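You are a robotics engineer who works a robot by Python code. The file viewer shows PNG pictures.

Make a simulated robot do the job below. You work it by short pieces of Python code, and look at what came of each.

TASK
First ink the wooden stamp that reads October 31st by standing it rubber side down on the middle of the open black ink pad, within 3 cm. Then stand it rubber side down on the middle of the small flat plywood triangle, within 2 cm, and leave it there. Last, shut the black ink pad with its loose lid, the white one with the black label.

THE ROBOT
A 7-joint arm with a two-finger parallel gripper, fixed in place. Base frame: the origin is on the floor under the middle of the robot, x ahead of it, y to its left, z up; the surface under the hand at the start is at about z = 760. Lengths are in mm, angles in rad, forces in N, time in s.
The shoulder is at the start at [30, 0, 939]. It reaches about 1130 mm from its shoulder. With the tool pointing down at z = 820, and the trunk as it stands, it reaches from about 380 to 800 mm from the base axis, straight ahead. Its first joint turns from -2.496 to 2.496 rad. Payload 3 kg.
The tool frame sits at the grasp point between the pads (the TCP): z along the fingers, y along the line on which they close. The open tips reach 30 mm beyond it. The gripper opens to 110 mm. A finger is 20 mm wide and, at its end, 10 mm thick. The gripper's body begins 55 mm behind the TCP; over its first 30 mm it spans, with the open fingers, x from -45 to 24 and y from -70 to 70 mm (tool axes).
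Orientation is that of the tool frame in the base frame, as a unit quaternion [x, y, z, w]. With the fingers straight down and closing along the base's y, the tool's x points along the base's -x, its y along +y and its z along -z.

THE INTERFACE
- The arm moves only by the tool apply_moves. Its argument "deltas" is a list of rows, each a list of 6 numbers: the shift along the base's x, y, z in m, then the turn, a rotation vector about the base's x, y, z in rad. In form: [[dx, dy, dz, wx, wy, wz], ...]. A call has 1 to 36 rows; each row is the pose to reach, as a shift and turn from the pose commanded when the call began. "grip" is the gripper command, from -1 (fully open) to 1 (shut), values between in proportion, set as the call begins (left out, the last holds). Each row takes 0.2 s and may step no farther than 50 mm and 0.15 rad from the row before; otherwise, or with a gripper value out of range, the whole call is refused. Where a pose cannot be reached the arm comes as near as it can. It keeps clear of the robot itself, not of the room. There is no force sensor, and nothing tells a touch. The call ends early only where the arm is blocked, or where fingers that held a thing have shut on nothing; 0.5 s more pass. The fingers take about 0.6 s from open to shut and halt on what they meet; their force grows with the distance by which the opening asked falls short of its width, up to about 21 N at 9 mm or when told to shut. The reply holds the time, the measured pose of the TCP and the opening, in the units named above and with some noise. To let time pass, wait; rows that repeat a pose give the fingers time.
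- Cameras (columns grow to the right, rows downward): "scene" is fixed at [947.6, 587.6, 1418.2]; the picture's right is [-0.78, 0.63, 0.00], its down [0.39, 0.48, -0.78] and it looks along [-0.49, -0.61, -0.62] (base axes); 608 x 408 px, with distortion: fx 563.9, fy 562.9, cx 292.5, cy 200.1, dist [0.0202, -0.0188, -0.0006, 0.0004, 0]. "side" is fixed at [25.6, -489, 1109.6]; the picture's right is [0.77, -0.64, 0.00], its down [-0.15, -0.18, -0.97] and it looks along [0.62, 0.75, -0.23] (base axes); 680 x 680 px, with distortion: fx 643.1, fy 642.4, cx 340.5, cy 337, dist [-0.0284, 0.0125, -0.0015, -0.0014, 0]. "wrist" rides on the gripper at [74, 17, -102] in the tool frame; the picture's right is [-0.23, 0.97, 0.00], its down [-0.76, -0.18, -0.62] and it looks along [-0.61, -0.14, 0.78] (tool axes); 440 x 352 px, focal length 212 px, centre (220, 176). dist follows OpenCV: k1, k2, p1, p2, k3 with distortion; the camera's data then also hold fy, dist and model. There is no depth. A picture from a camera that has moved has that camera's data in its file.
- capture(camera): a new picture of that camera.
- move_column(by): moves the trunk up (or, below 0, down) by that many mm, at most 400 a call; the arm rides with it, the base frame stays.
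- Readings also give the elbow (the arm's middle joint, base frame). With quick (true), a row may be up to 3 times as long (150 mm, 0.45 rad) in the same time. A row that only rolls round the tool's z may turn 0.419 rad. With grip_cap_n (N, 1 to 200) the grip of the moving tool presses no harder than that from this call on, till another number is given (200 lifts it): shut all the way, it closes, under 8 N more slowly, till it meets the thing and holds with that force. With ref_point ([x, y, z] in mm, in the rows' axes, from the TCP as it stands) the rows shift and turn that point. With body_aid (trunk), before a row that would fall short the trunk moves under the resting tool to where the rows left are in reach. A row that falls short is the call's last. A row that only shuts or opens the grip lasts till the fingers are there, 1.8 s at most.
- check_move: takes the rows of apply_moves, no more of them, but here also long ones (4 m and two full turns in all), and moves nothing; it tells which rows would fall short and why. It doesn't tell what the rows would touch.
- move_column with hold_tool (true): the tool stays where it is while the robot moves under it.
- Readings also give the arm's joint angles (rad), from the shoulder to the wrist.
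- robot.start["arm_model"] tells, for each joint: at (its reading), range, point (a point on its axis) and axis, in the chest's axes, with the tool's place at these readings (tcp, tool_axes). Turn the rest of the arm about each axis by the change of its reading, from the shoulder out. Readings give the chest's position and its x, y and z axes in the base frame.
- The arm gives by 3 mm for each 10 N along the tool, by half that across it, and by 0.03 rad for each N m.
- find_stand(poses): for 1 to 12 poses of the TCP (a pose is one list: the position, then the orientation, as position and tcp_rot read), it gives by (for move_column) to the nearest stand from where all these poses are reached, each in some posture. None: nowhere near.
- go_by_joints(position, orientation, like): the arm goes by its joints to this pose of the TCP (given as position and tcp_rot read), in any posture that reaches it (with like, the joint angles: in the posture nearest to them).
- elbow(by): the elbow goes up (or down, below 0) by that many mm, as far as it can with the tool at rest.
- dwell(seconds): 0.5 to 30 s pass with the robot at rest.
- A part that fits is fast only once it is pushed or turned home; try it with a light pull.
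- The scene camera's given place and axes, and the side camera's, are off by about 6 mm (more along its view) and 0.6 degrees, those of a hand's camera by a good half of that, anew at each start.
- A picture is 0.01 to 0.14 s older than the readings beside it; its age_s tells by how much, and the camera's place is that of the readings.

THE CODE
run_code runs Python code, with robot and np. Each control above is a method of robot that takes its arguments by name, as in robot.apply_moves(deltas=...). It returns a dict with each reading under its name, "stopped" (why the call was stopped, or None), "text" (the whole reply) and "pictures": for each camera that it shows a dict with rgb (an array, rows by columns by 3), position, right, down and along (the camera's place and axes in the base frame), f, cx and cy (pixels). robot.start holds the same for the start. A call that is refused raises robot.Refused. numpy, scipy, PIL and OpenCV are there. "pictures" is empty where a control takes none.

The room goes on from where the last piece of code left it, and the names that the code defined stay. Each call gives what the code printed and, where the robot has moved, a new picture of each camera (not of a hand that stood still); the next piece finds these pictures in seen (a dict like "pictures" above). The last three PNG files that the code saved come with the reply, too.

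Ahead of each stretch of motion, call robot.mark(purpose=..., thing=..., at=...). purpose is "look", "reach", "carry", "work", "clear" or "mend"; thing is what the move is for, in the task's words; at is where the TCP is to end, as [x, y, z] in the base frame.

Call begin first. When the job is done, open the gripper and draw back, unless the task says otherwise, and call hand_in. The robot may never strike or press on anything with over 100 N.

Request:
begin()

```text
The code runs in /workdir/runs/start0.
time_s: 0.0
position: [371.8, 334.6, 982.5]
tcp_rot: [0.0, 1.0, 0.0, 0.0]
width: 110.2
joint angles: [-0.677, 0.141, -0.141, 0.464, 0.34, 0.291, 0.572]
elbow: [233.4, 245.4, 1395.1]
trunk travel left (down, up): [-317.0, 173.0]
chest position: [0.1, 0.4, 1021.0]
chest axes: [[1.0, -0.0002, -0.0004], [0.0002, 1.0, -0.0001], [0.0004, 0.0001, 1.0]]
at 0 s; pictures: scene, wrist, side
```

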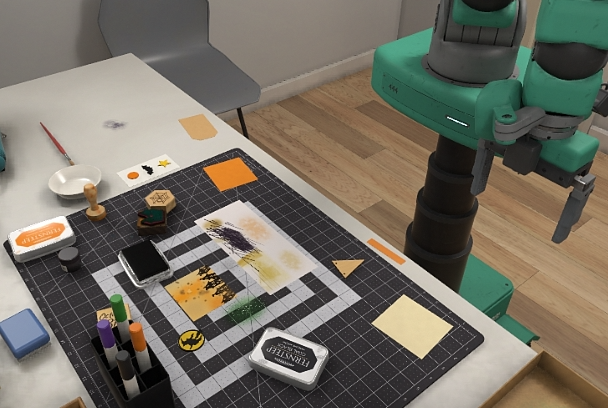

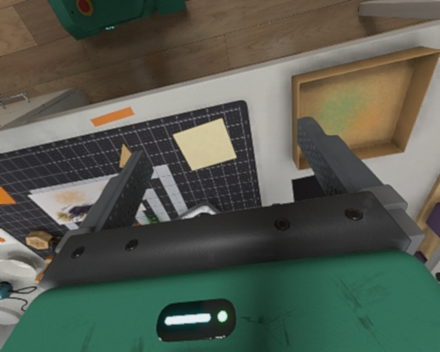

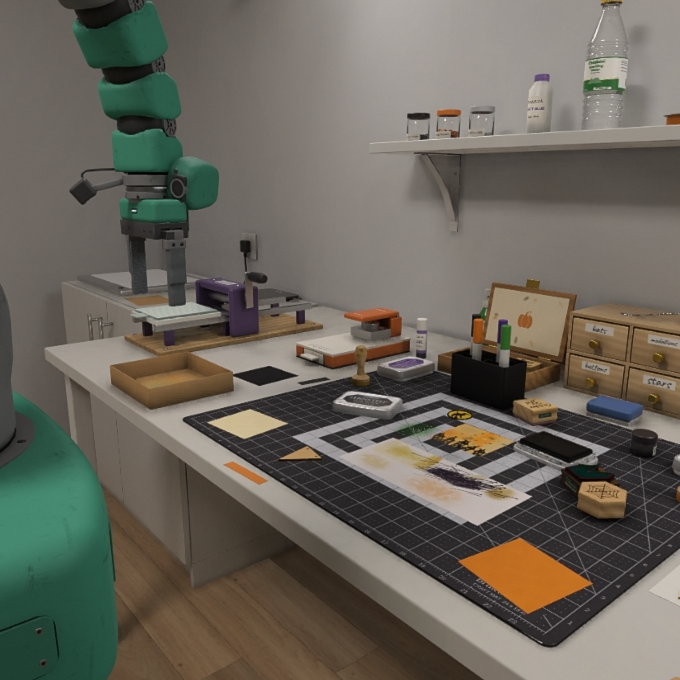

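```python
from PIL import Image
import cv2
print(robot.start.keys())
for k,p in robot.start['pictures'].items():
    print(k,{a:(b if a!='rgb' else b.shape) for a,b in p.items()})
print(robot.start['arm_model'])
def crop(p,box,s,name):
    im=Image.fromarray(p['rgb'] if isinstance(p,dict) else p).crop(box)
    im=im.resize((im.width*s,im.height*s),Image.BICUBIC); im.save(name); return im
P=robot.start['pictures']
crop(P['scene'],(0,130,304,408),4,'a.png')
crop(P['side'],(420,300,680,560),4,'b.png')
crop(P['scene'],(200,180,500,408),4,'c.png')
```

```text
dict_keys(['stopped', 'text', 'time_s', 'position', 'tcp_rot', 'width', 'joint angles', 'elbow', 'trunk travel left (down, up)', 'chest position', 'chest axes', 'pictures', 'arm_model'])
scene {'position': array([ 947.6,  587.6, 1418.2]), 'right': array([-0.7779,  0.6284,  0.    ]), 'down': array([ 0.3905,  0.4834, -0.7835]), 'along': array([-0.4923, -0.6095, -0.6214]), 'f': 563.9, 'cx': 292.5, 'cy': 200.1, 'fy': 562.9, 'dist': array([ 0.0202, -0.0188, -0.0006,  0.0004,  0.    ]), 'model': 'radial', 'age_s': 0.13, 'rgb': (408, 608, 3)}
wrist {'position': array([ 297.2,  351.4, 1083.7]), 'right': array([ 2.274e-01,  9.738e-01, -1.000e-04]), 'down': array([ 0.7626, -0.178 ,  0.6219]), 'along': array([ 0.6056, -0.1415, -0.7831]), 'f': 211.8, 'cx': 220.0, 'cy': 176.0, 'age_s': 0.116, 'rgb': (352, 440, 3)}
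side {'position': array([  25.6, -489. , 1109.6]), 'right': array([ 0.7687, -0.6396,  0.    ]), 'down': array([-0.1479, -0.1777, -0.9729]), 'along': array([ 0.6222,  0.7479, -0.2312]), 'f': 643.1, 'cx': 340.5, 'cy': 337.0, 'fy': 642.4, 'dist': array([-0.0284,  0.0125, -0.0015, -0.0014,  0.    ]), 'model': 'radial', 'age_s': 0.099, 'rgb': (680, 680, 3)}
{'at': [-0.67649, 0.14207, -0.14207, 0.46443, 0.34016, 0.2906, 0.57282], 'range': [[-2.46091, 2.46091], [-0.41888, 0.64577], [-0.62832, 0.62832], [-0.29671, 0.64577], [-2.86234, 2.86234], [-0.68068, 0.68068], [-3.00197, 3.00197]], 'point': [[29.6, 0.0, -83.5], [53.2, 18.9, 141.8], [92.9, 63.9, 272.3], [232.7, 245.3, 373.9], [279.0, 275.1, 327.6], [370.2, 333.9, 157.8], [370.2, 333.9, 97.8]], 'axis': [[0.0004, 0.0001, -1.0], [-1.8782, 2.3393, -0.0006], [1.4205, 1.1403, -0.8259], [-2.7649, 2.7036, -1.0226], [0.6435, 0.4147, -0.6434], [-1.6256, 2.5214, -0.0005], [0.0002, -0.0001, -1.0]], 'slides': [False, False, False, False, False, False, False], 'tcp': [370.3, 333.9, -37.2], 'tool_axes': [[-1.0, 0.0002, -0.0002], [0.0002, 1.0, -0.0001], [0.0002, -0.0001, -1.0]]}
at 0 s; pictures: a.png, b.png, c.png
```

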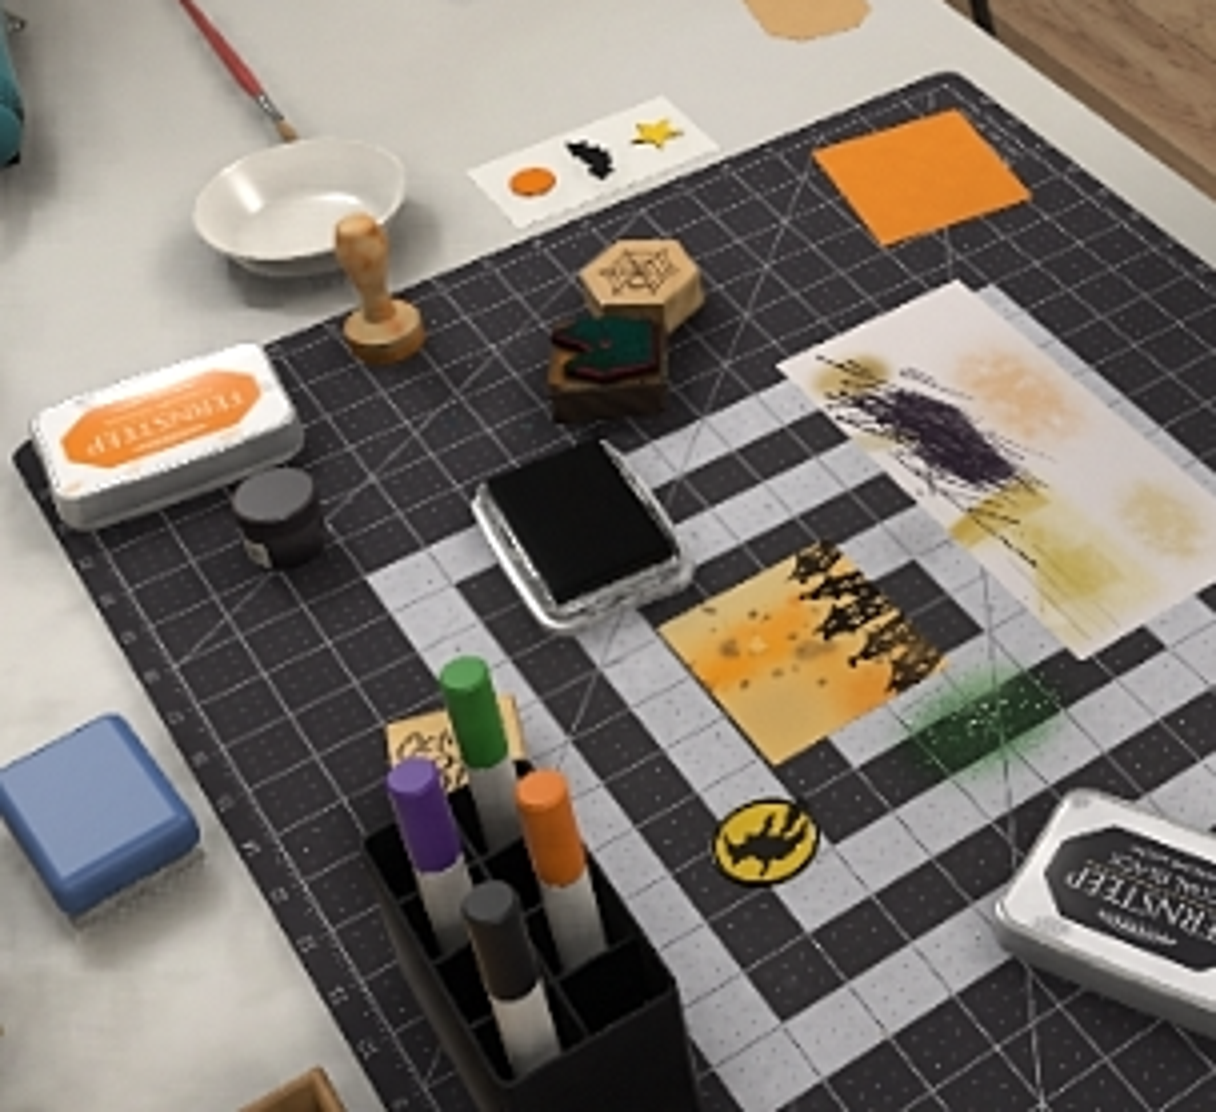

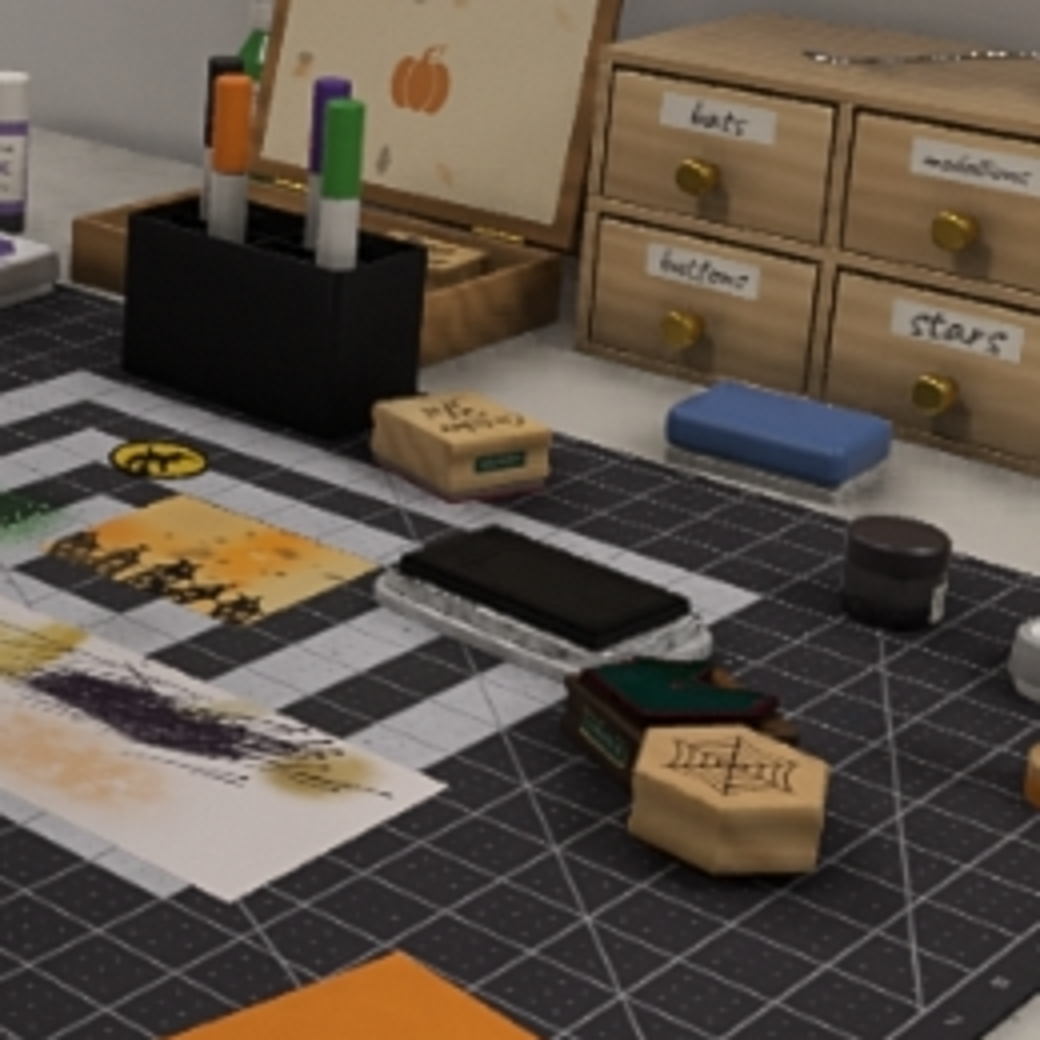

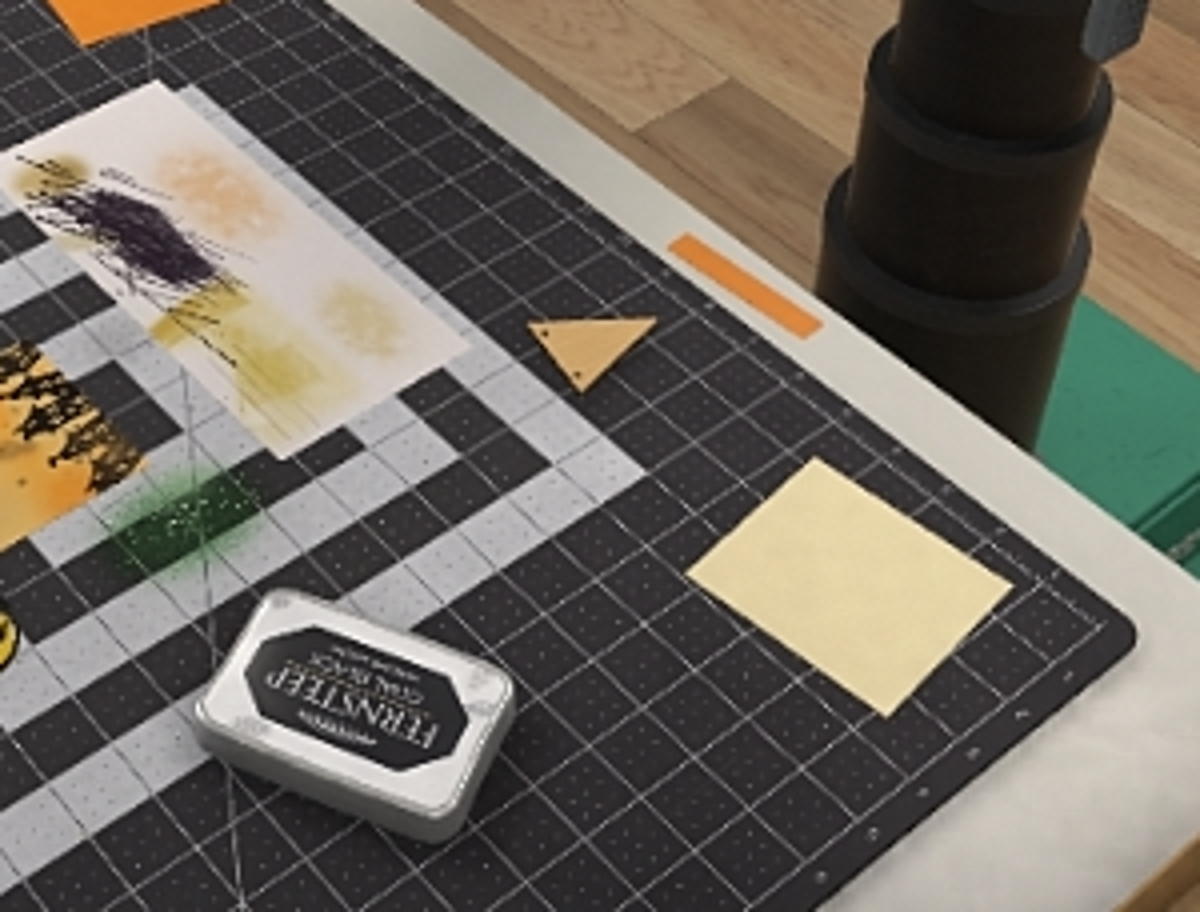

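```python
def avg(cam,n=8):
    ps=[robot.capture(camera=cam)['pictures'][cam] for _ in range(n)]
    p=dict(ps[-1]); p['rgb']=np.clip(np.mean([q['rgb'].astype(float) for q in ps],0)+.5,0,255).astype(np.uint8)
    for k in ['position','right','down','along']: p[k]=np.mean([q[k] for q in ps],0)
    return p
S0=avg('scene'); D0=avg('side'); W0=avg('wrist')
def K(p): return np.array([[p['f'],0,p['cx']],[0,p.get('fy',p['f']),p['cy']],[0,0,1.]])
def Rm(p):
    R=np.array([p['right'],p['down'],p['along']],float); u,s,v=np.linalg.svd(R); return u@v
def ray(p,uv):
    x=cv2.undistortPoints(np.array([[uv]],float),K(p),np.array(p.get('dist',np.zeros(5)),float))[0,0]
    d=Rm(p).T@np.array([x[0],x[1],1.]); return d/np.linalg.norm(d)
def onz(p,uv,z):
    d=ray(p,uv); o=np.array(p['position'],float); return o+d*(z-o[2])/d[2]
def proj(p,X):
    X=np.atleast_2d(np.array(X,float)); c=(X-p['position'])@Rm(p).T
    return cv2.projectPoints(c,np.zeros(3),np.zeros(3),K(p),np.array(p.get('dist',np.zeros(5)),float))[0][:,0]
def tri(*obs):
    A=np.zeros((3,3));b=np.zeros(3)
    for p,uv in obs:
        d=ray(p,uv);M=np.eye(3)-np.outer(d,d);A+=M;b+=M@p['position']
    X=np.linalg.solve(A,b); return X,[np.round(proj(p,X)[0]-uv,1) for p,uv in obs]
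from PIL import ImageDraw
def gcrop(p,box,s,name,step=10,gamma=1.0,pts=None,lines=None):
    a=p['rgb'] if isinstance(p,dict) else p
    if gamma!=1: a=(255*(a/255.)**gamma).astype(np.uint8)
    im=Image.fromarray(a).crop(box); im=im.resize((im.width*s,im.height*s),Image.BICUBIC)
    d=ImageDraw.Draw(im)
    f=lambda u,v:((u-box[0]+.5)*s,(v-box[1]+.5)*s)
    for u in range(-(-box[0]//step)*step,box[2],step):
        x=f(u,0)[0]; d.line([x,0,x,8],fill=(255,255,0)); d.text((x+2,8),str(u),fill=(255,0,0))
    for v in range(-(-box[1]//step)*step,box[3],step):
        y=f(0,v)[1]; d.line([0,y,8,y],fill=(255,255,0)); d.text((10,y-5),str(v),fill=(255,0,0))
    if pts is not None:
        for u,v in pts:
            x,y=f(u,v); d.ellipse([x-2,y-2,x+2,y+2],fill=(255,0,0))
    if lines is not None:
        for i,L in enumerate(lines):
            d.line([f(u,v) for u,v in L],fill=[(255,0,0),(0,255,0),(0,200,255),(255,0,255)][i%4])
    im.save(name)
gcrop(S0,(0,0,608,408),2,'a.png',50)
gcrop(D0,(170,340,680,660),3,'b.png',50)
gcrop(W0,(0,0,440,352),3,'c.png',50)
```

```text
at 0 s; pictures: a.png, b.png, c.png
```

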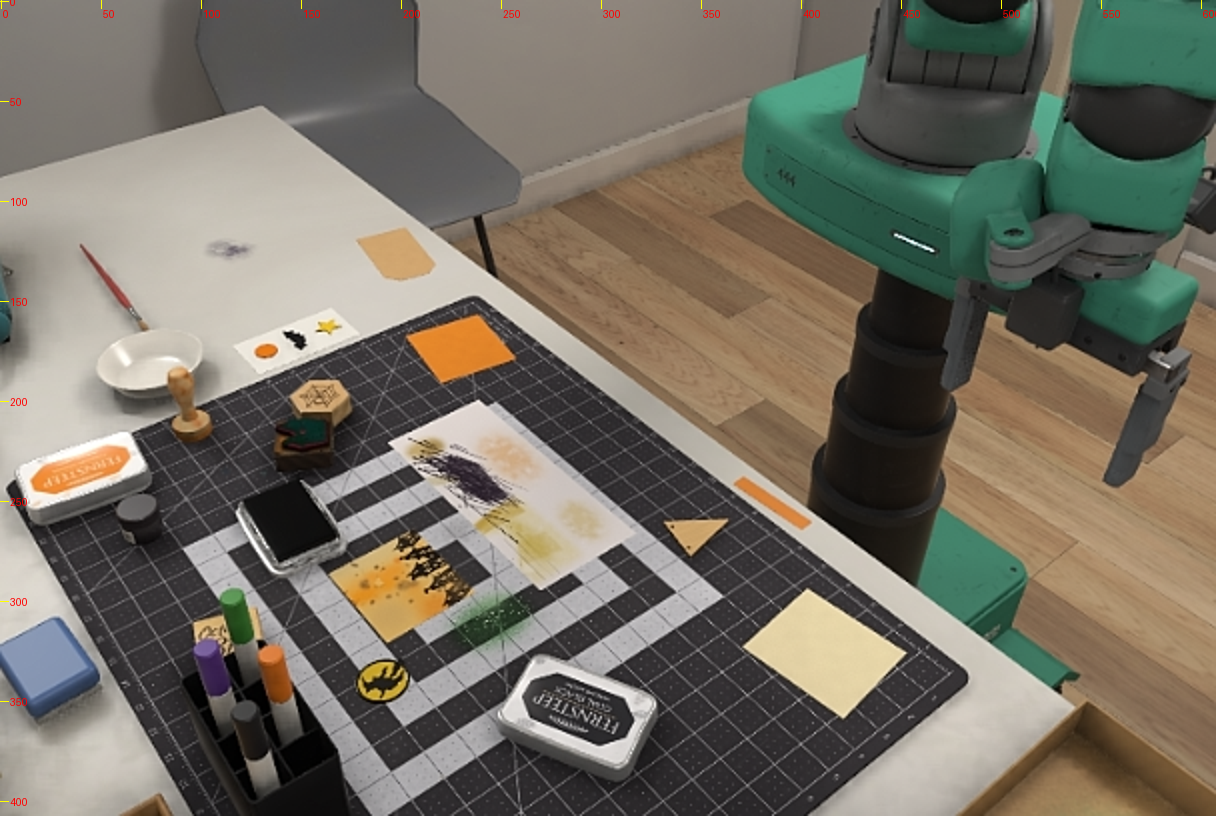

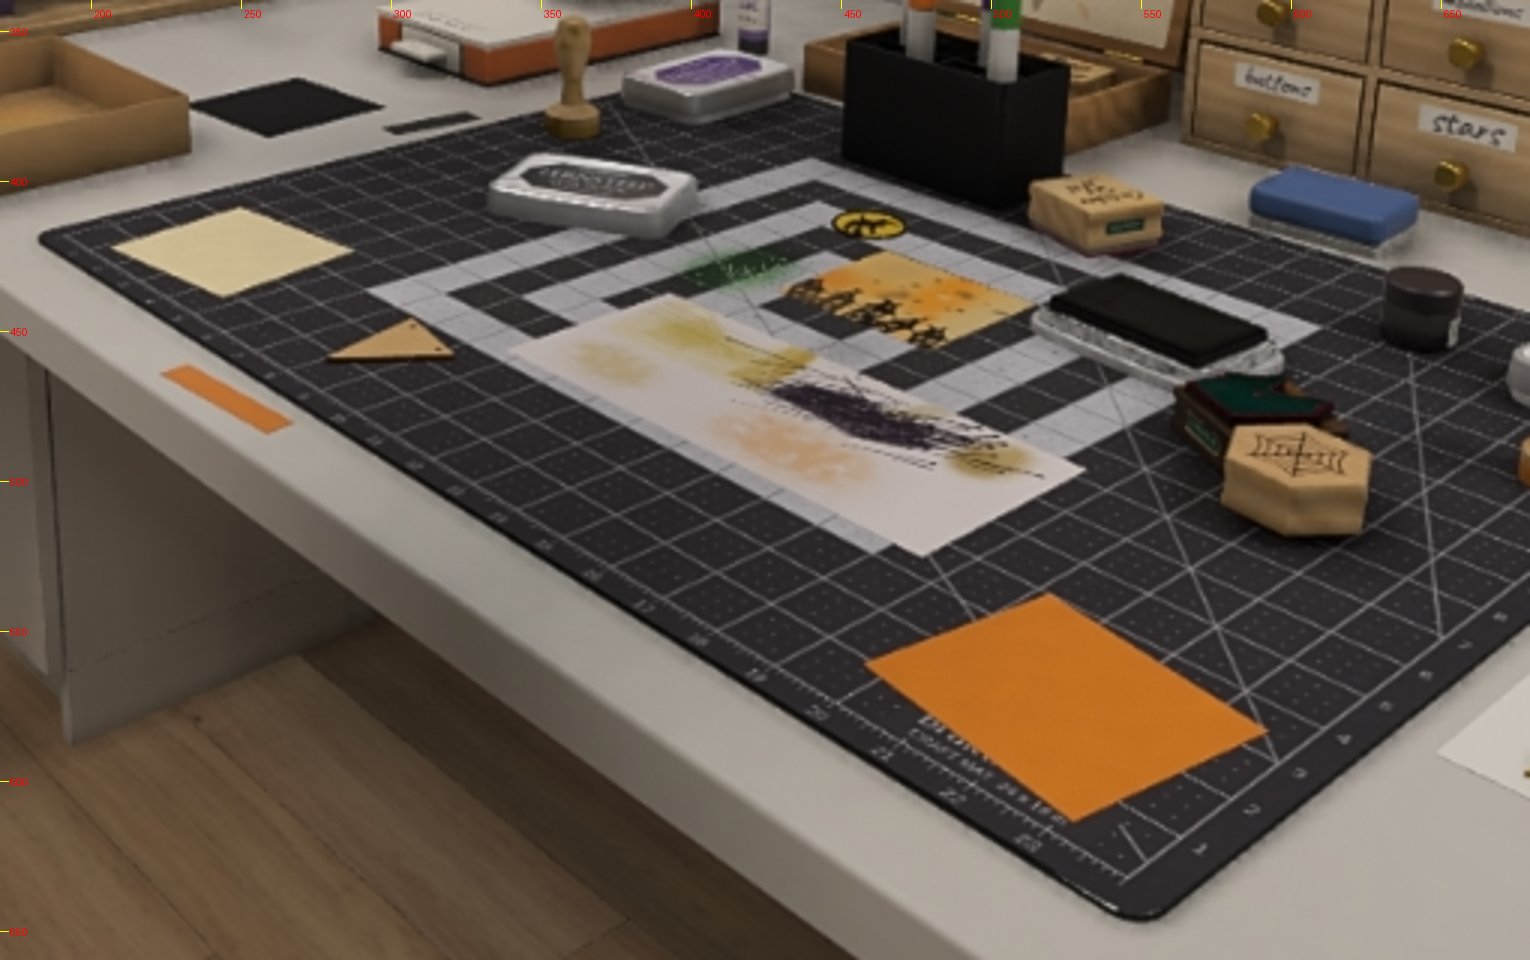

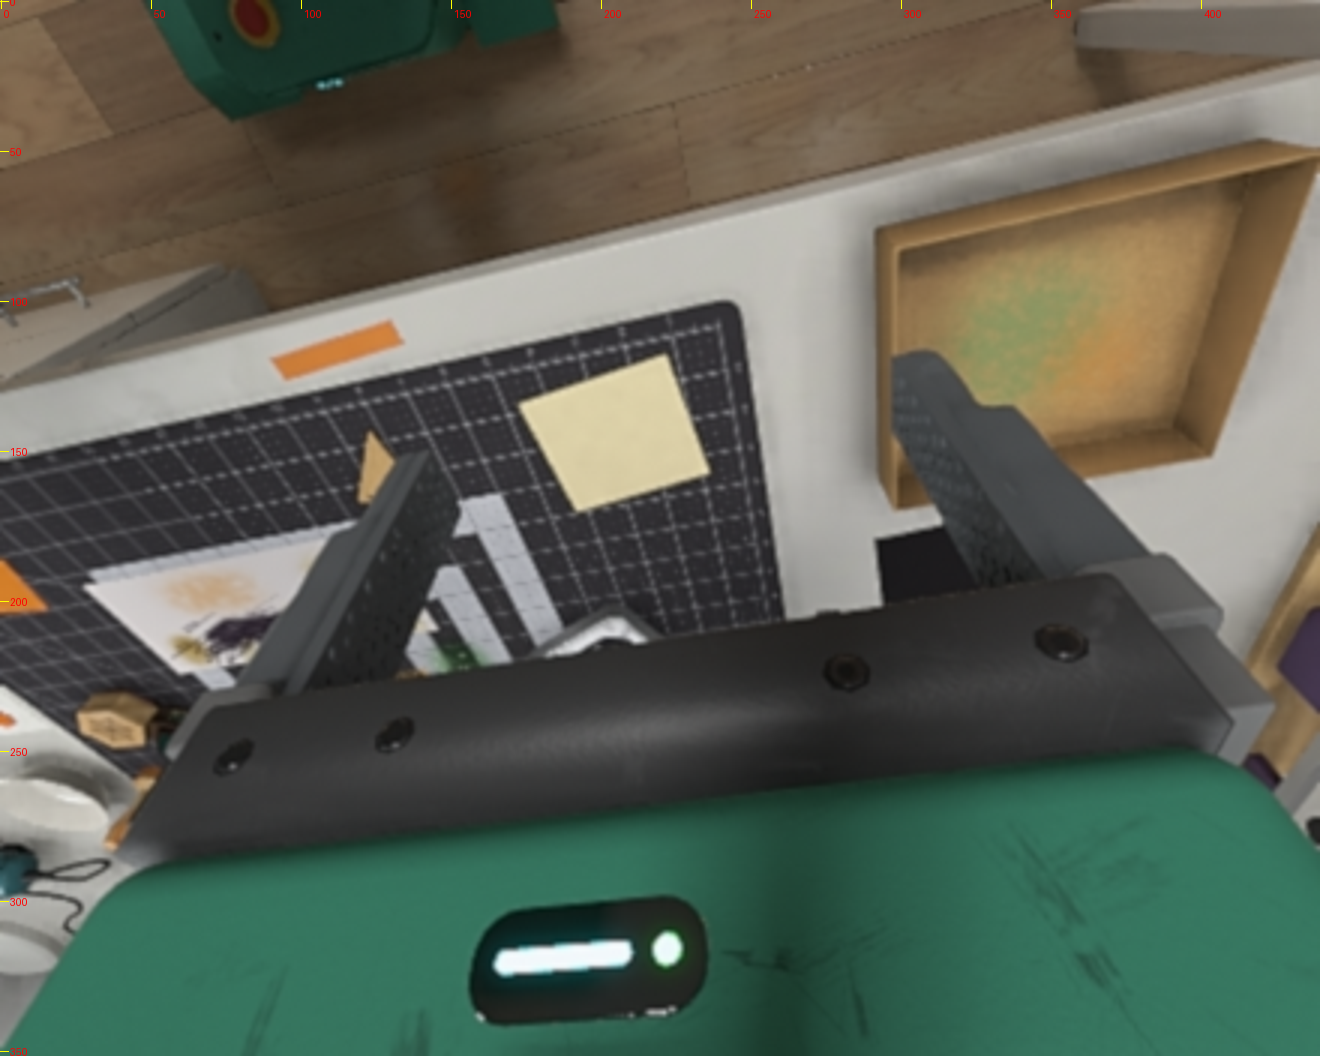

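```python
s=lambda x,y:np.array([x/2-.5,y/2-.5]); d=lambda x,y:np.array([x/3-.5+170,y/3-.5+340]); w=lambda x,y:np.array([x/3-.5,y/3-.5])
C={'y1':(s(807,589),d(224,297),w(519,404)),'y2':(s(906,652),d(112,248),w(666,354)),'y3':(s(843,717),d(240,207),w(710,471)),'y4':(s(744,647),d(354,250),w(578,512)),
'o1':(s(478,316),d(1073,821),None),'o2':(s(515,358),d(865,664),None),'o3':(s(442,382),d(1050,593),w(48,610)),'o4':(s(407,337),d(1268,733),None),
'w1':(s(479,401),d(921,556),w(84,586)),'w2':(s(634,533),d(511,352),None),'w3':(s(541,590),d(669,294),None),'w4':(s(389,443),d(1086,469),None),
't1':(s(744,477),d(269,433),w(271,358)),'t2':(s(811,522),d(161,374),w(392,320)),'t3':(s(803,529),d(188,365),w(404,344)),'t4':(s(733,484),d(294,423),w(286,381)),
'tr1':(s(728,519),d(328,358),w(371,431)),'tr2':(s(664,522),d(453,353),w(358,501)),'tr3':(s(691,556),d(413,319),None),
'q1':(s(723,595),d(369,290),w(501,494)),'q2':(s(184,548),d(1321,327),None)}
for k,(a,b,c) in C.items():
    X,r=tri((S0,a),(D0,b)); print(k,X.round(1),r, None if c is None else onz(W0,c,762).round(1), onz(S0,a,762).round(1), onz(D0,b,762).round(1))
gcrop(S0,(85,225,185,345),10,'a.png',10,0.8)
gcrop(D0,(500,385,610,480),12,'b.png',10,0.8)
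gcrop(S0,(240,318,340,398),12,'c.png',10,1)
```

```text
y1 [451.2 235.7 769.4] [array([-2.4,  0.5]), array([-2.6, -0.6])] [440.7 236.1 762. ] [441.9 233.3 762. ] [462. 247. 762.]
y2 [441.3 322.4 770.3] [array([-2.1,  0.6]), array([-2. , -0.7])] [430.8 322.6 762. ] [431.6 320.3 762. ] [452.4 337.8 762. ]
y3 [519.8 331.1 771.1] [array([-2.4,  0.5]), array([-2. , -0.5])] [508.8 332.  762. ] [510.7 329.  762. ] [534.2 348.9 762. ]
y4 [529.6 245.  770.3] [array([-3.1,  0.4]), array([-3. , -0.5])] [520.2 245.  762. ] [520.3 243.  762. ] [544.2 258.3 762. ]
o1 [ 431.4 -234.3  767.5] [array([-1.9, -0.6]), array([-4.9,  1.1])] None [ 425.4 -236.8  762. ] [ 442.2 -232.1  762. ]
o2 [ 446.1 -148.9  768.6] [array([-1.8, -0.4]), array([-3.8,  0.6])] None [ 439.  -153.2  762. ] [ 457.8 -144.   762. ]
o3 [ 522.8 -162.   769.1] [array([-2.2, -0.8]), array([-4.3,  1.1])] [ 517.7 -153.1  762. ] [ 516.3 -165.6  762. ] [ 538.3 -156.8  762. ]
o4 [ 507.9 -248.5  767.7] [array([-2. , -0.9]), array([-4.8,  1.5])] None [ 502.6 -250.6  762. ] [ 521.4 -246.   762. ]
w1 [ 511.6 -117.4  767.6] [array([-2.3, -0.6]), array([-4.2,  0.9])] [ 503.5 -109.4  762. ] [ 505.5 -119.2  762. ] [ 524.4 -113.   762. ]
w2 [513.6 105.3 768.1] [array([-2.6,  0. ]), array([-3.2, -0.1])] None [506.2 103.4 762. ] [525.4 113.  762. ]
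w3 [609.1 106.8 768.7] [array([-2.9, -0.3]), array([-3.2,  0.3])] None [602.6 105.1 762. ] [624.7 116.4 762. ]
w4 [ 607.8 -118.1  768.1] [array([-2.4, -0.9]), array([-3.9,  1.2])] None [ 602.6 -119.8  762. ] [ 624.3 -112.6  762. ]
t1 [395.2 112.3 765.6] [array([-2.5,  0.4]), array([-3.6, -0.7])] [385.2 117.3 762. ] [388.  111.7 762. ] [401.4 114.2 762. ]
t2 [390.8 186.5 765.9] [array([-1.8,  0.4]), array([-2.3, -0.6])] [381.1 190.  762. ] [384.4 185.3 762. ] [396.2 190.6 762. ]
t3 [403.3 187.7 766.2] [array([-2.5,  0.6]), array([-3.2, -0.8])] [394.2 189.9 762. ] [395.6 186.8 762. ] [409.8 191.2 762. ]
t4 [408.  112.9 765.5] [array([-2.2,  0.3]), array([-3.1, -0.5])] [398.7 117.4 762. ] [401.6 112.1 762. ] [414.  115.4 762. ]
tr1 [446.2 144.6 771.7] [array([-2.4,  0.3]), array([-3. , -0.5])] [437.4 146.9 762. ] [435.1 139.9 762. ] [460.3 158.9 762. ]
tr2 [489.  114.1 771.8] [array([-2.5,  0.1]), array([-3.2, -0.2])] [480.8 113.9 762. ] [478.6 109.3 762. ] [505.3 128.4 762. ]
tr3 [498.2 155.4 771.6] [array([-2.9,  0.2]), array([-3.4, -0.4])] None [487.7 151.5 762. ] [514.4 169.7 762. ]
q1 [505.9 199.3 769.7] [array([-2.9,  0.3]), array([-3.1, -0.5])] [496.1 202.9 762. ] [496.8 197.1 762. ] [519.3 210.8 762. ]
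q2 [ 801.3 -109.1  768.2] [array([-2.2, -1.2]), array([-2.7,  1.4])] None [ 798.2 -110.9  762. ] [ 822.6 -102.3  762. ]
at 0 s; pictures: a.png, b.png, c.png
```

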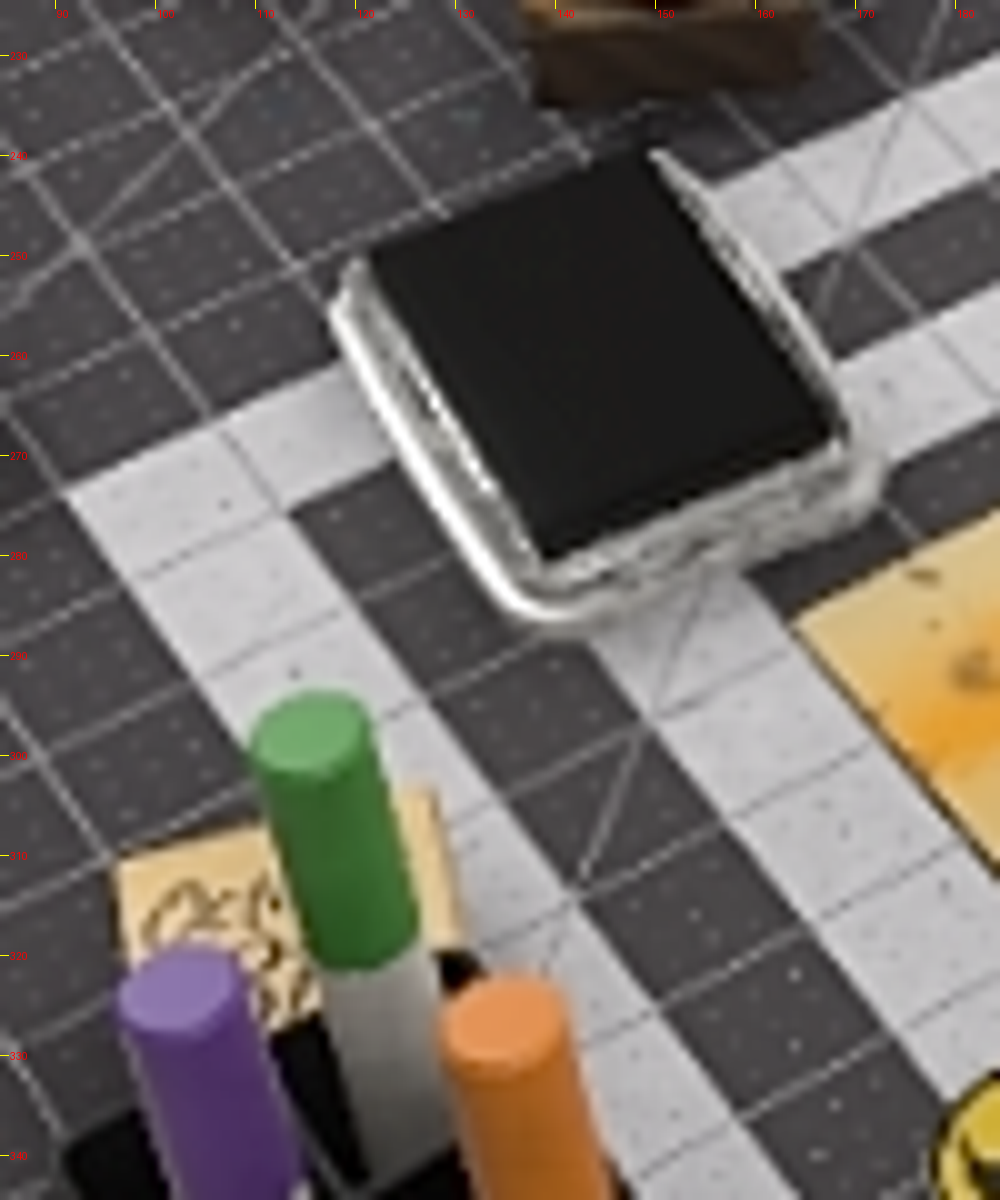

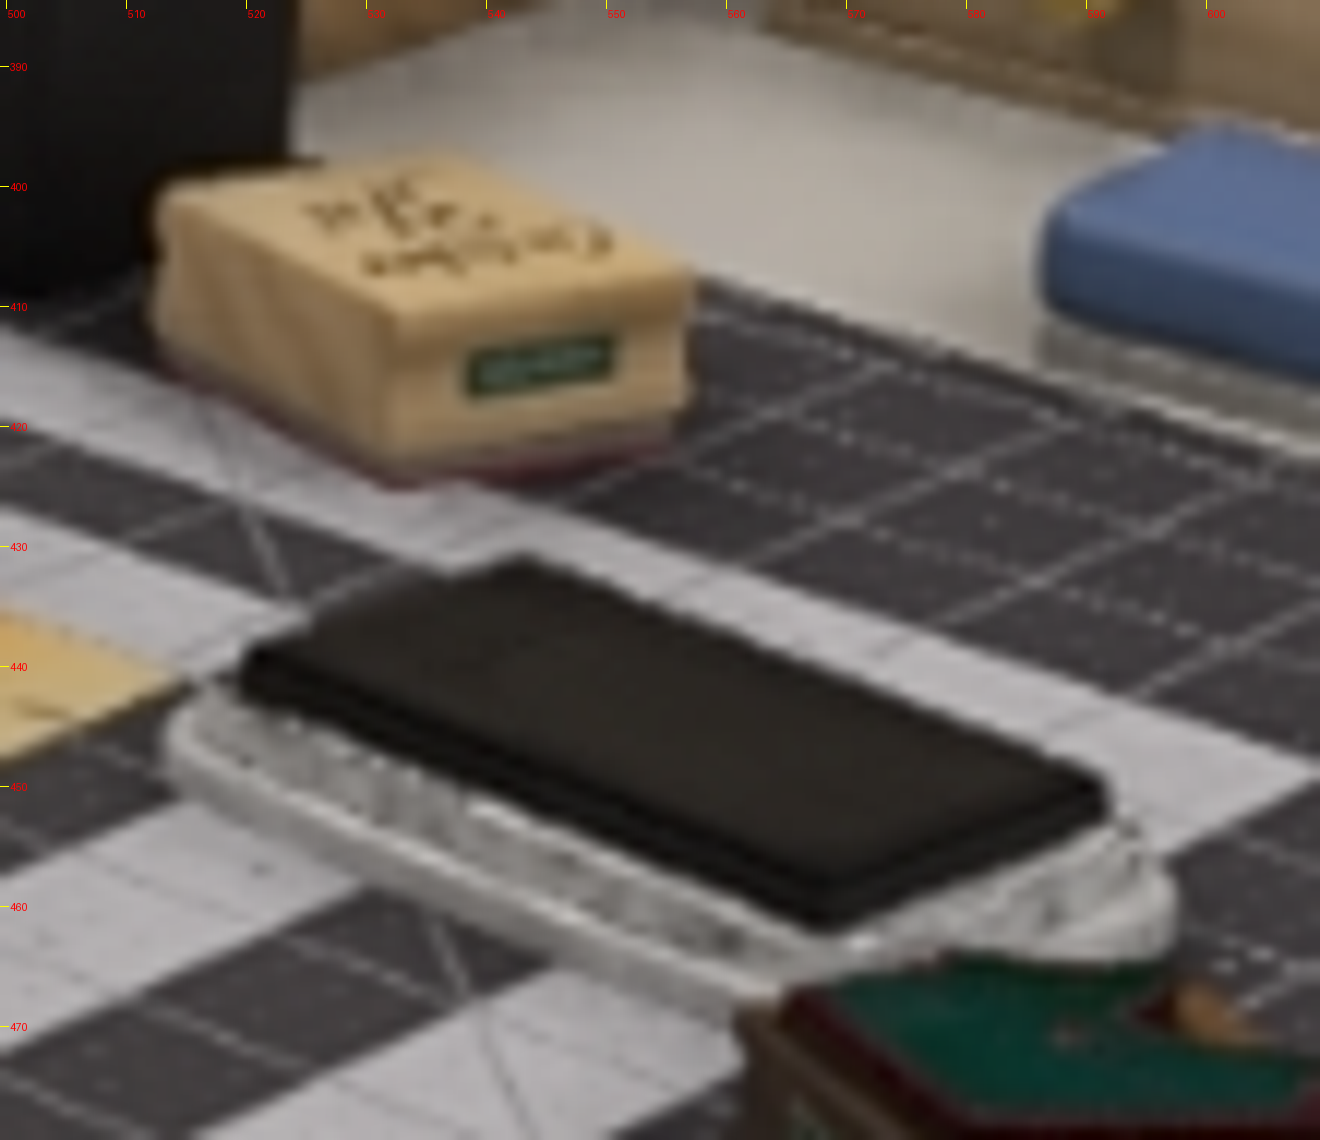

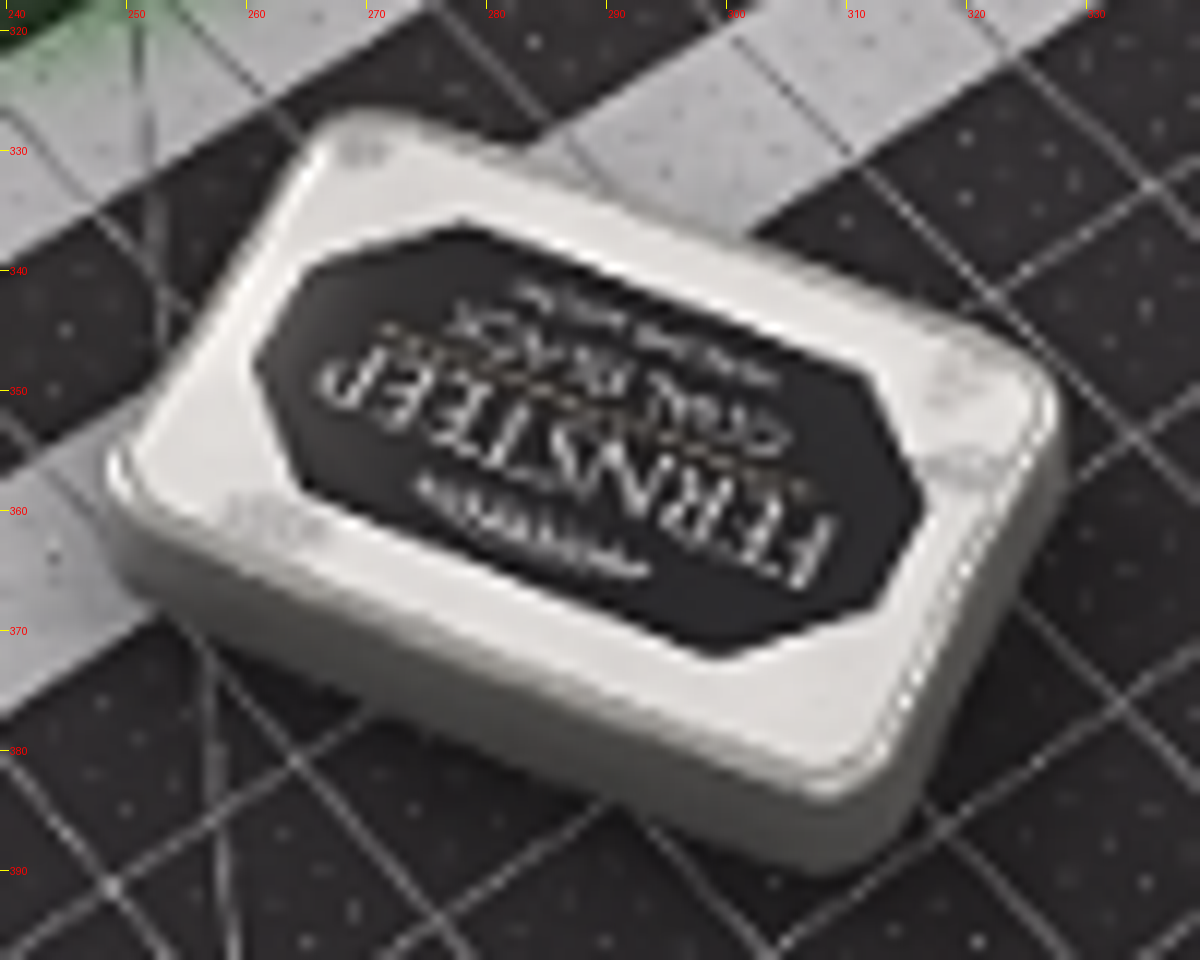

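```python
T0=np.array(robot.start['position'])
tips=[T0+[sx*10,sy*yy,-30] for sy in(-1,1) for yy in (55,65) for sx in (-1,1)]
gcrop(S0,(455,120,608,255),8,'a.png',10,0.7,pts=proj(S0,tips))
gcrop(D0,(110,215,210,320),10,'b.png',10,0.7,pts=proj(D0,tips))
gcrop(W0,(80,100,380,240),5,'c.png',10,0.7,pts=proj(W0,tips))
print(proj(S0,tips).round(1),proj(D0,tips).round(1),proj(W0,tips).round(1))
```

```text
[[486.1 190.7]
 [477.  196.4]
 [480.  187.2]
 [470.8 192.8]
 [561.1 232.7]
 [552.1 239.6]
 [568.6 237. ]
 [559.6 243.9]] [[157.9 310.7]
 [172.5 308.9]
 [161.3 311.9]
 [175.9 310. ]
 [124.6 299.2]
 [138.3 297.7]
 [121.9 298.3]
 [135.5 296.8]] [[143.1 148.8]
 [154.6 170.5]
 [130.3 151.5]
 [142.7 172.8]
 [300.6 115.3]
 [300.5 142. ]
 [316.7 111.8]
 [315.3 139.1]]
at 0 s; pictures: a.png, b.png, c.png
```

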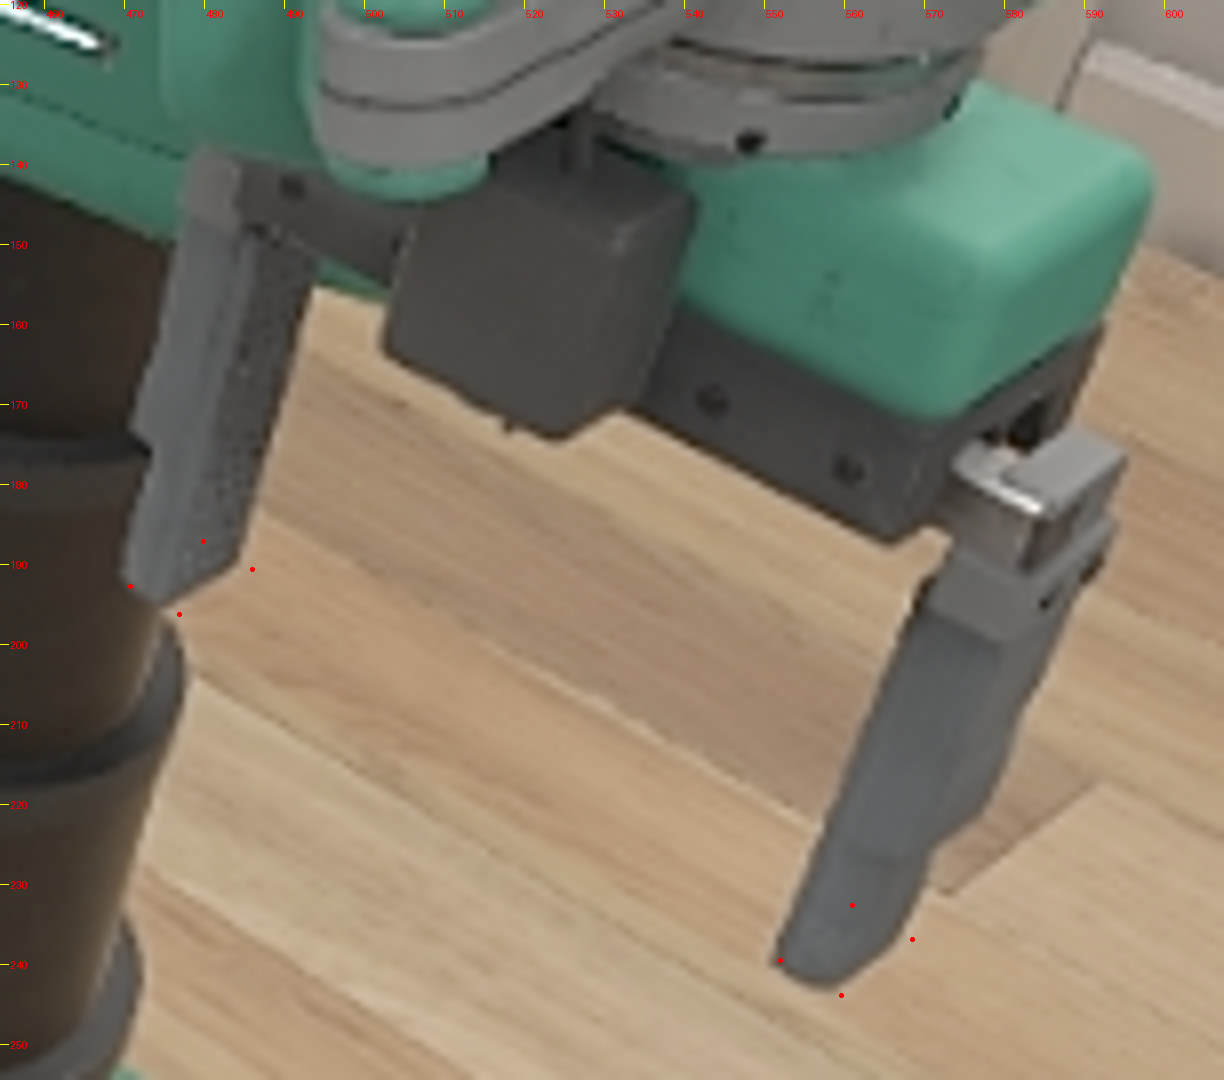

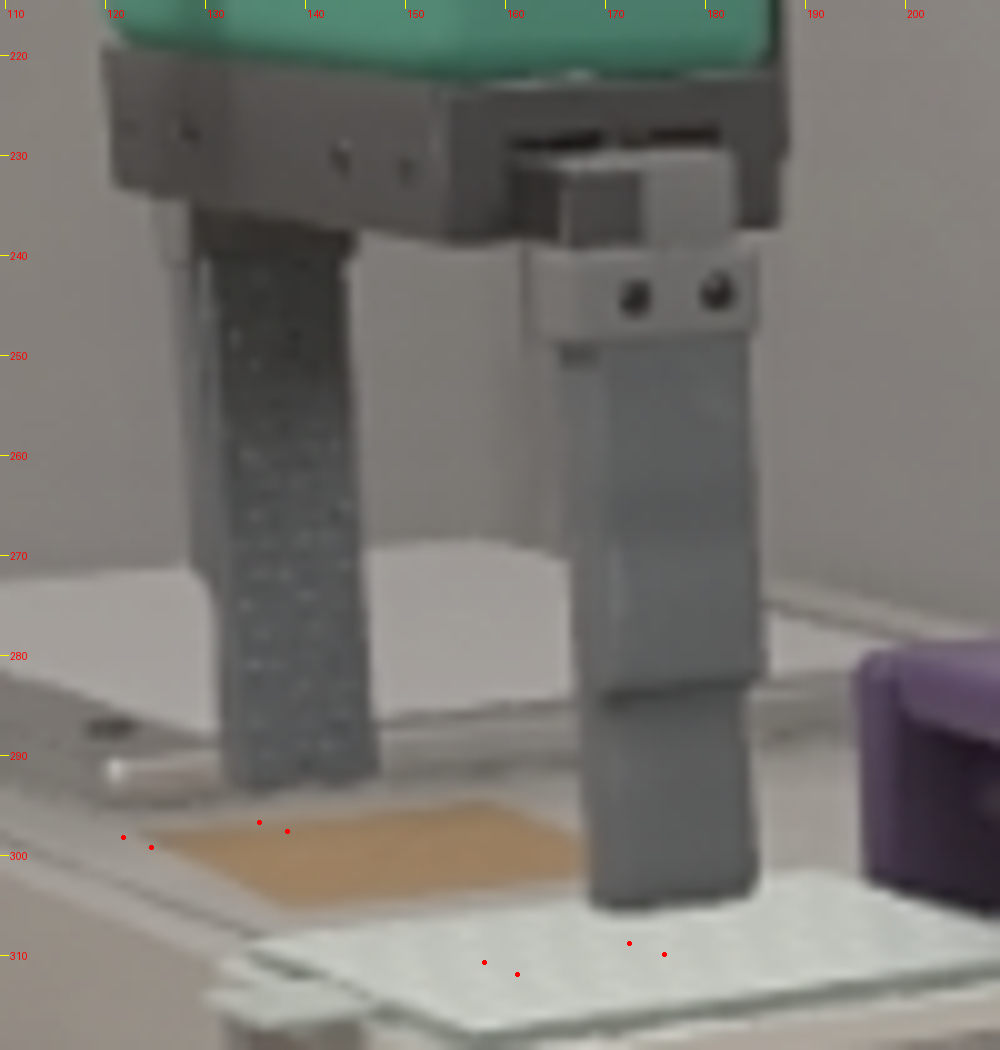

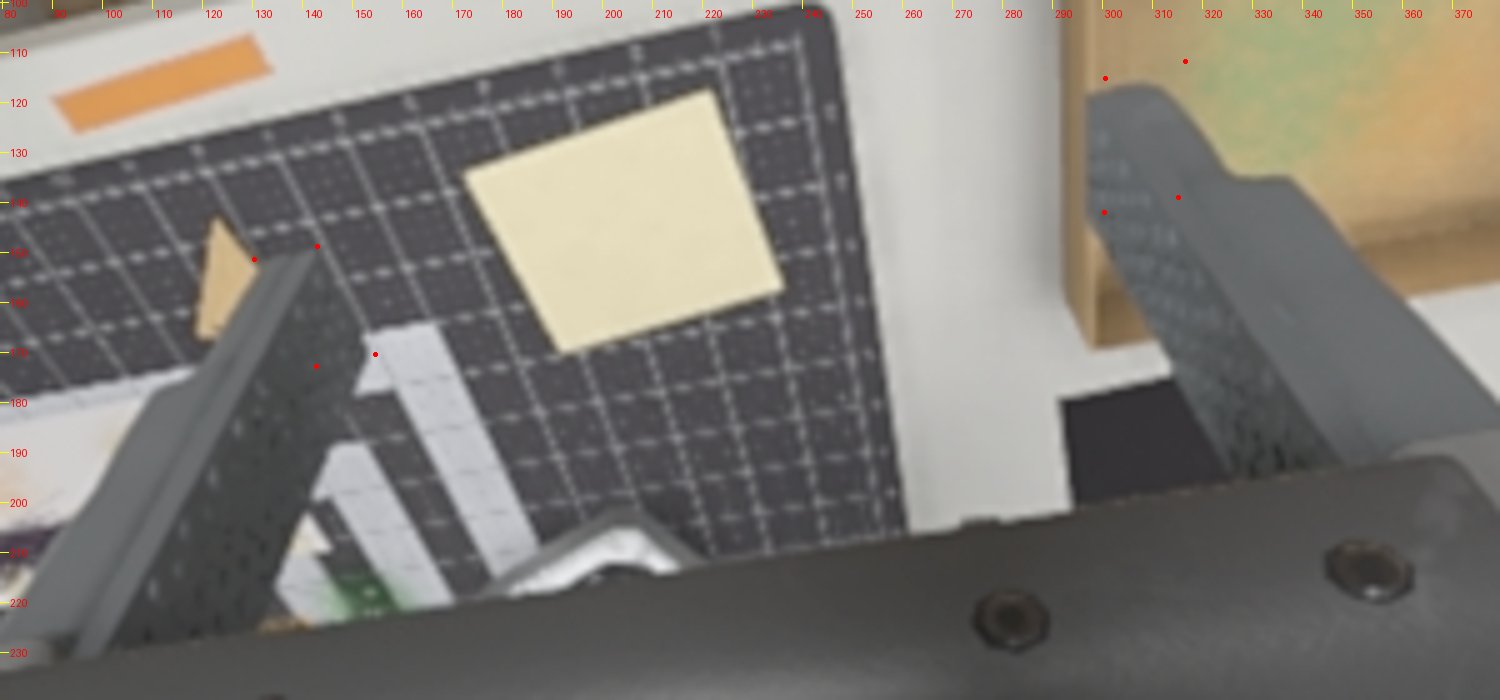

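```python
from scipy.spatial.transform import Rotation as Rot
from scipy.optimize import least_squares
def corr(p,x):
    # x: shift (cam axes) and rotation (cam axes)
    q=dict(p); R=Rm(p); q['position']=np.array(p['position'])+R.T@x[:3]
    R2=Rot.from_rotvec(x[3:6]).as_matrix()@R; q['right'],q['down'],q['along']=R2; return q
def matpt(m,ab,h=0):
    ab=np.atleast_2d(ab); c,s_=np.cos(m[3]),np.sin(m[3])
    return np.c_[m[0]+c*ab[:,0]-s_*ab[:,1],m[1]+s_*ab[:,0]+c*ab[:,1],np.full(len(ab),m[2]+h)]
IDX={'scene':0,'side':6,'wrist':12}
rd=[robot.capture(camera='wrist') for _ in range(8)]
T0=np.mean([r['position'] for r in rd],0); print(T0,np.std([r['position'] for r in rd],0),[r['tcp_rot'] for r in rd][:3])
known=[('scene',S0,T0+[-10,-55,-30],(484.3,189.8),1),('scene',S0,T0+[10,-55,-30],(475,195.4),1),('scene',S0,T0+[10,55,-30],(550.6,239.8),1),
('side',D0,T0+[-10,55,-30],(133.8,293.6),1),('side',D0,T0+[10,55,-30],(147.4,292.2),1),('side',D0,T0+[-10,-55,-30],(168.2,305),1),('side',D0,T0+[10,-65,-30],(185.6,304.3),1),
('wrist',W0,T0+[-10,-55,-30],(142.6,149.8),1),('wrist',W0,T0+[10,-55,-30],(153,171),1),('wrist',W0,T0+[-10,55,-30],(297,118.6),1),('wrist',W0,T0+[10,55,-30],(297,143),1.5)]
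keys=[k for k in C if k[0] in 'yow']
def prior(x):
    a=np.radians(.4)
    return np.r_[x[0:6]/[3,3,6,a,a,a],x[6:12]/[3,3,6,a,a,a],x[12:18]/np.array([3,3,6,a,a,a])/.6,(x[20]-763)/5]
def res0(x):
    r=[prior(x)]; cams=[corr(S0,x[:6]),corr(D0,x[6:12]),corr(W0,x[12:18])]; m=x[18:22]
    for i,k in enumerate(keys):
        X=np.r_[x[22+2*i:24+2*i],m[2]+.3]
        for c,uv in zip(cams,C[k]):
            if uv is not None: r.append((proj(c,X)[0]-uv)/.5)
    for k,ab in (('q1',(-152.4,152.4)),('q2',(152.4,-152.4))):
        for c,uv in zip(cams,C[k]):
            if uv is not None: r.append((proj(c,matpt(m,ab))[0]-uv)/.5)
    for n,p,X,uv,sg in known: r.append((proj(corr(p,x[IDX[n]:IDX[n]+6]),X)[0]-uv)/sg)
    return np.concatenate(r)
x0=np.r_[np.zeros(18),647.5,43,762,0,np.concatenate([onz(S0,C[k][0],762)[:2] for k in keys])]
o=least_squares(res0,x0,x_scale='jac'); XC=o.x[:22]
np.set_printoptions(suppress=True,precision=4,linewidth=150)
print(XC,o.cost,len(o.fun)); print(o.fun[-22:].round(1))
def cc(n,p): return corr(p,XC[IDX[n]:IDX[n]+6])
def rect(p,m,res=.5,A=235,B=310,h=0):
    a=np.arange(-A,A+.01,res); b=np.arange(-B,B+.01,res)
    aa,bb=np.meshgrid(a,b,indexing='ij'); X=matpt(m,np.c_[aa.ravel(),bb.ravel()],h)
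    uv=fproj(p,X).reshape(len(a),len(b),2).astype(np.float32)
    return cv2.remap(p['rgb'],uv[...,0],uv[...,1],cv2.INTER_CUBIC)
def fproj(p,X):
    c=(np.atleast_2d(X)-p['position'])@Rm(p).T; z=np.maximum(c[:,2],1e-3); x=c[:,0]/z;y=c[:,1]/z
    k1,k2,p1,p2,k3=p.get('dist',np.zeros(5)); r2=x*x+y*y; rr=np.minimum(r2,1.5); g=1+k1*rr+k2*rr*rr
    xd=x*g+2*p1*x*y+p2*(r2+2*x*x); yd=y*g+p1*(r2+2*y*y)+2*p2*x*y
    return np.c_[p['f']*xd+p['cx'],p.get('fy',p['f'])*yd+p['cy']]
Image.fromarray(rect(cc('scene',S0),XC[18:])).save('a.png')
Image.fromarray(rect(cc('side',D0),XC[18:])).save('b.png')
Image.fromarray(rect(cc('wrist',W0),XC[18:])).save('c.png')
```

```text
Traceback (most recent call last):
  File "code5", line 13, in <module>
    T0=np.mean([r['position'] for r in rd],0); print(T0,np.std([r['position'] for r in rd],0),[r['tcp_rot'] for r in rd][:3])
                ~^^^^^^^^^^^^
KeyError: 'position'
at 0 s; pictures: none, as the robot has not moved
```

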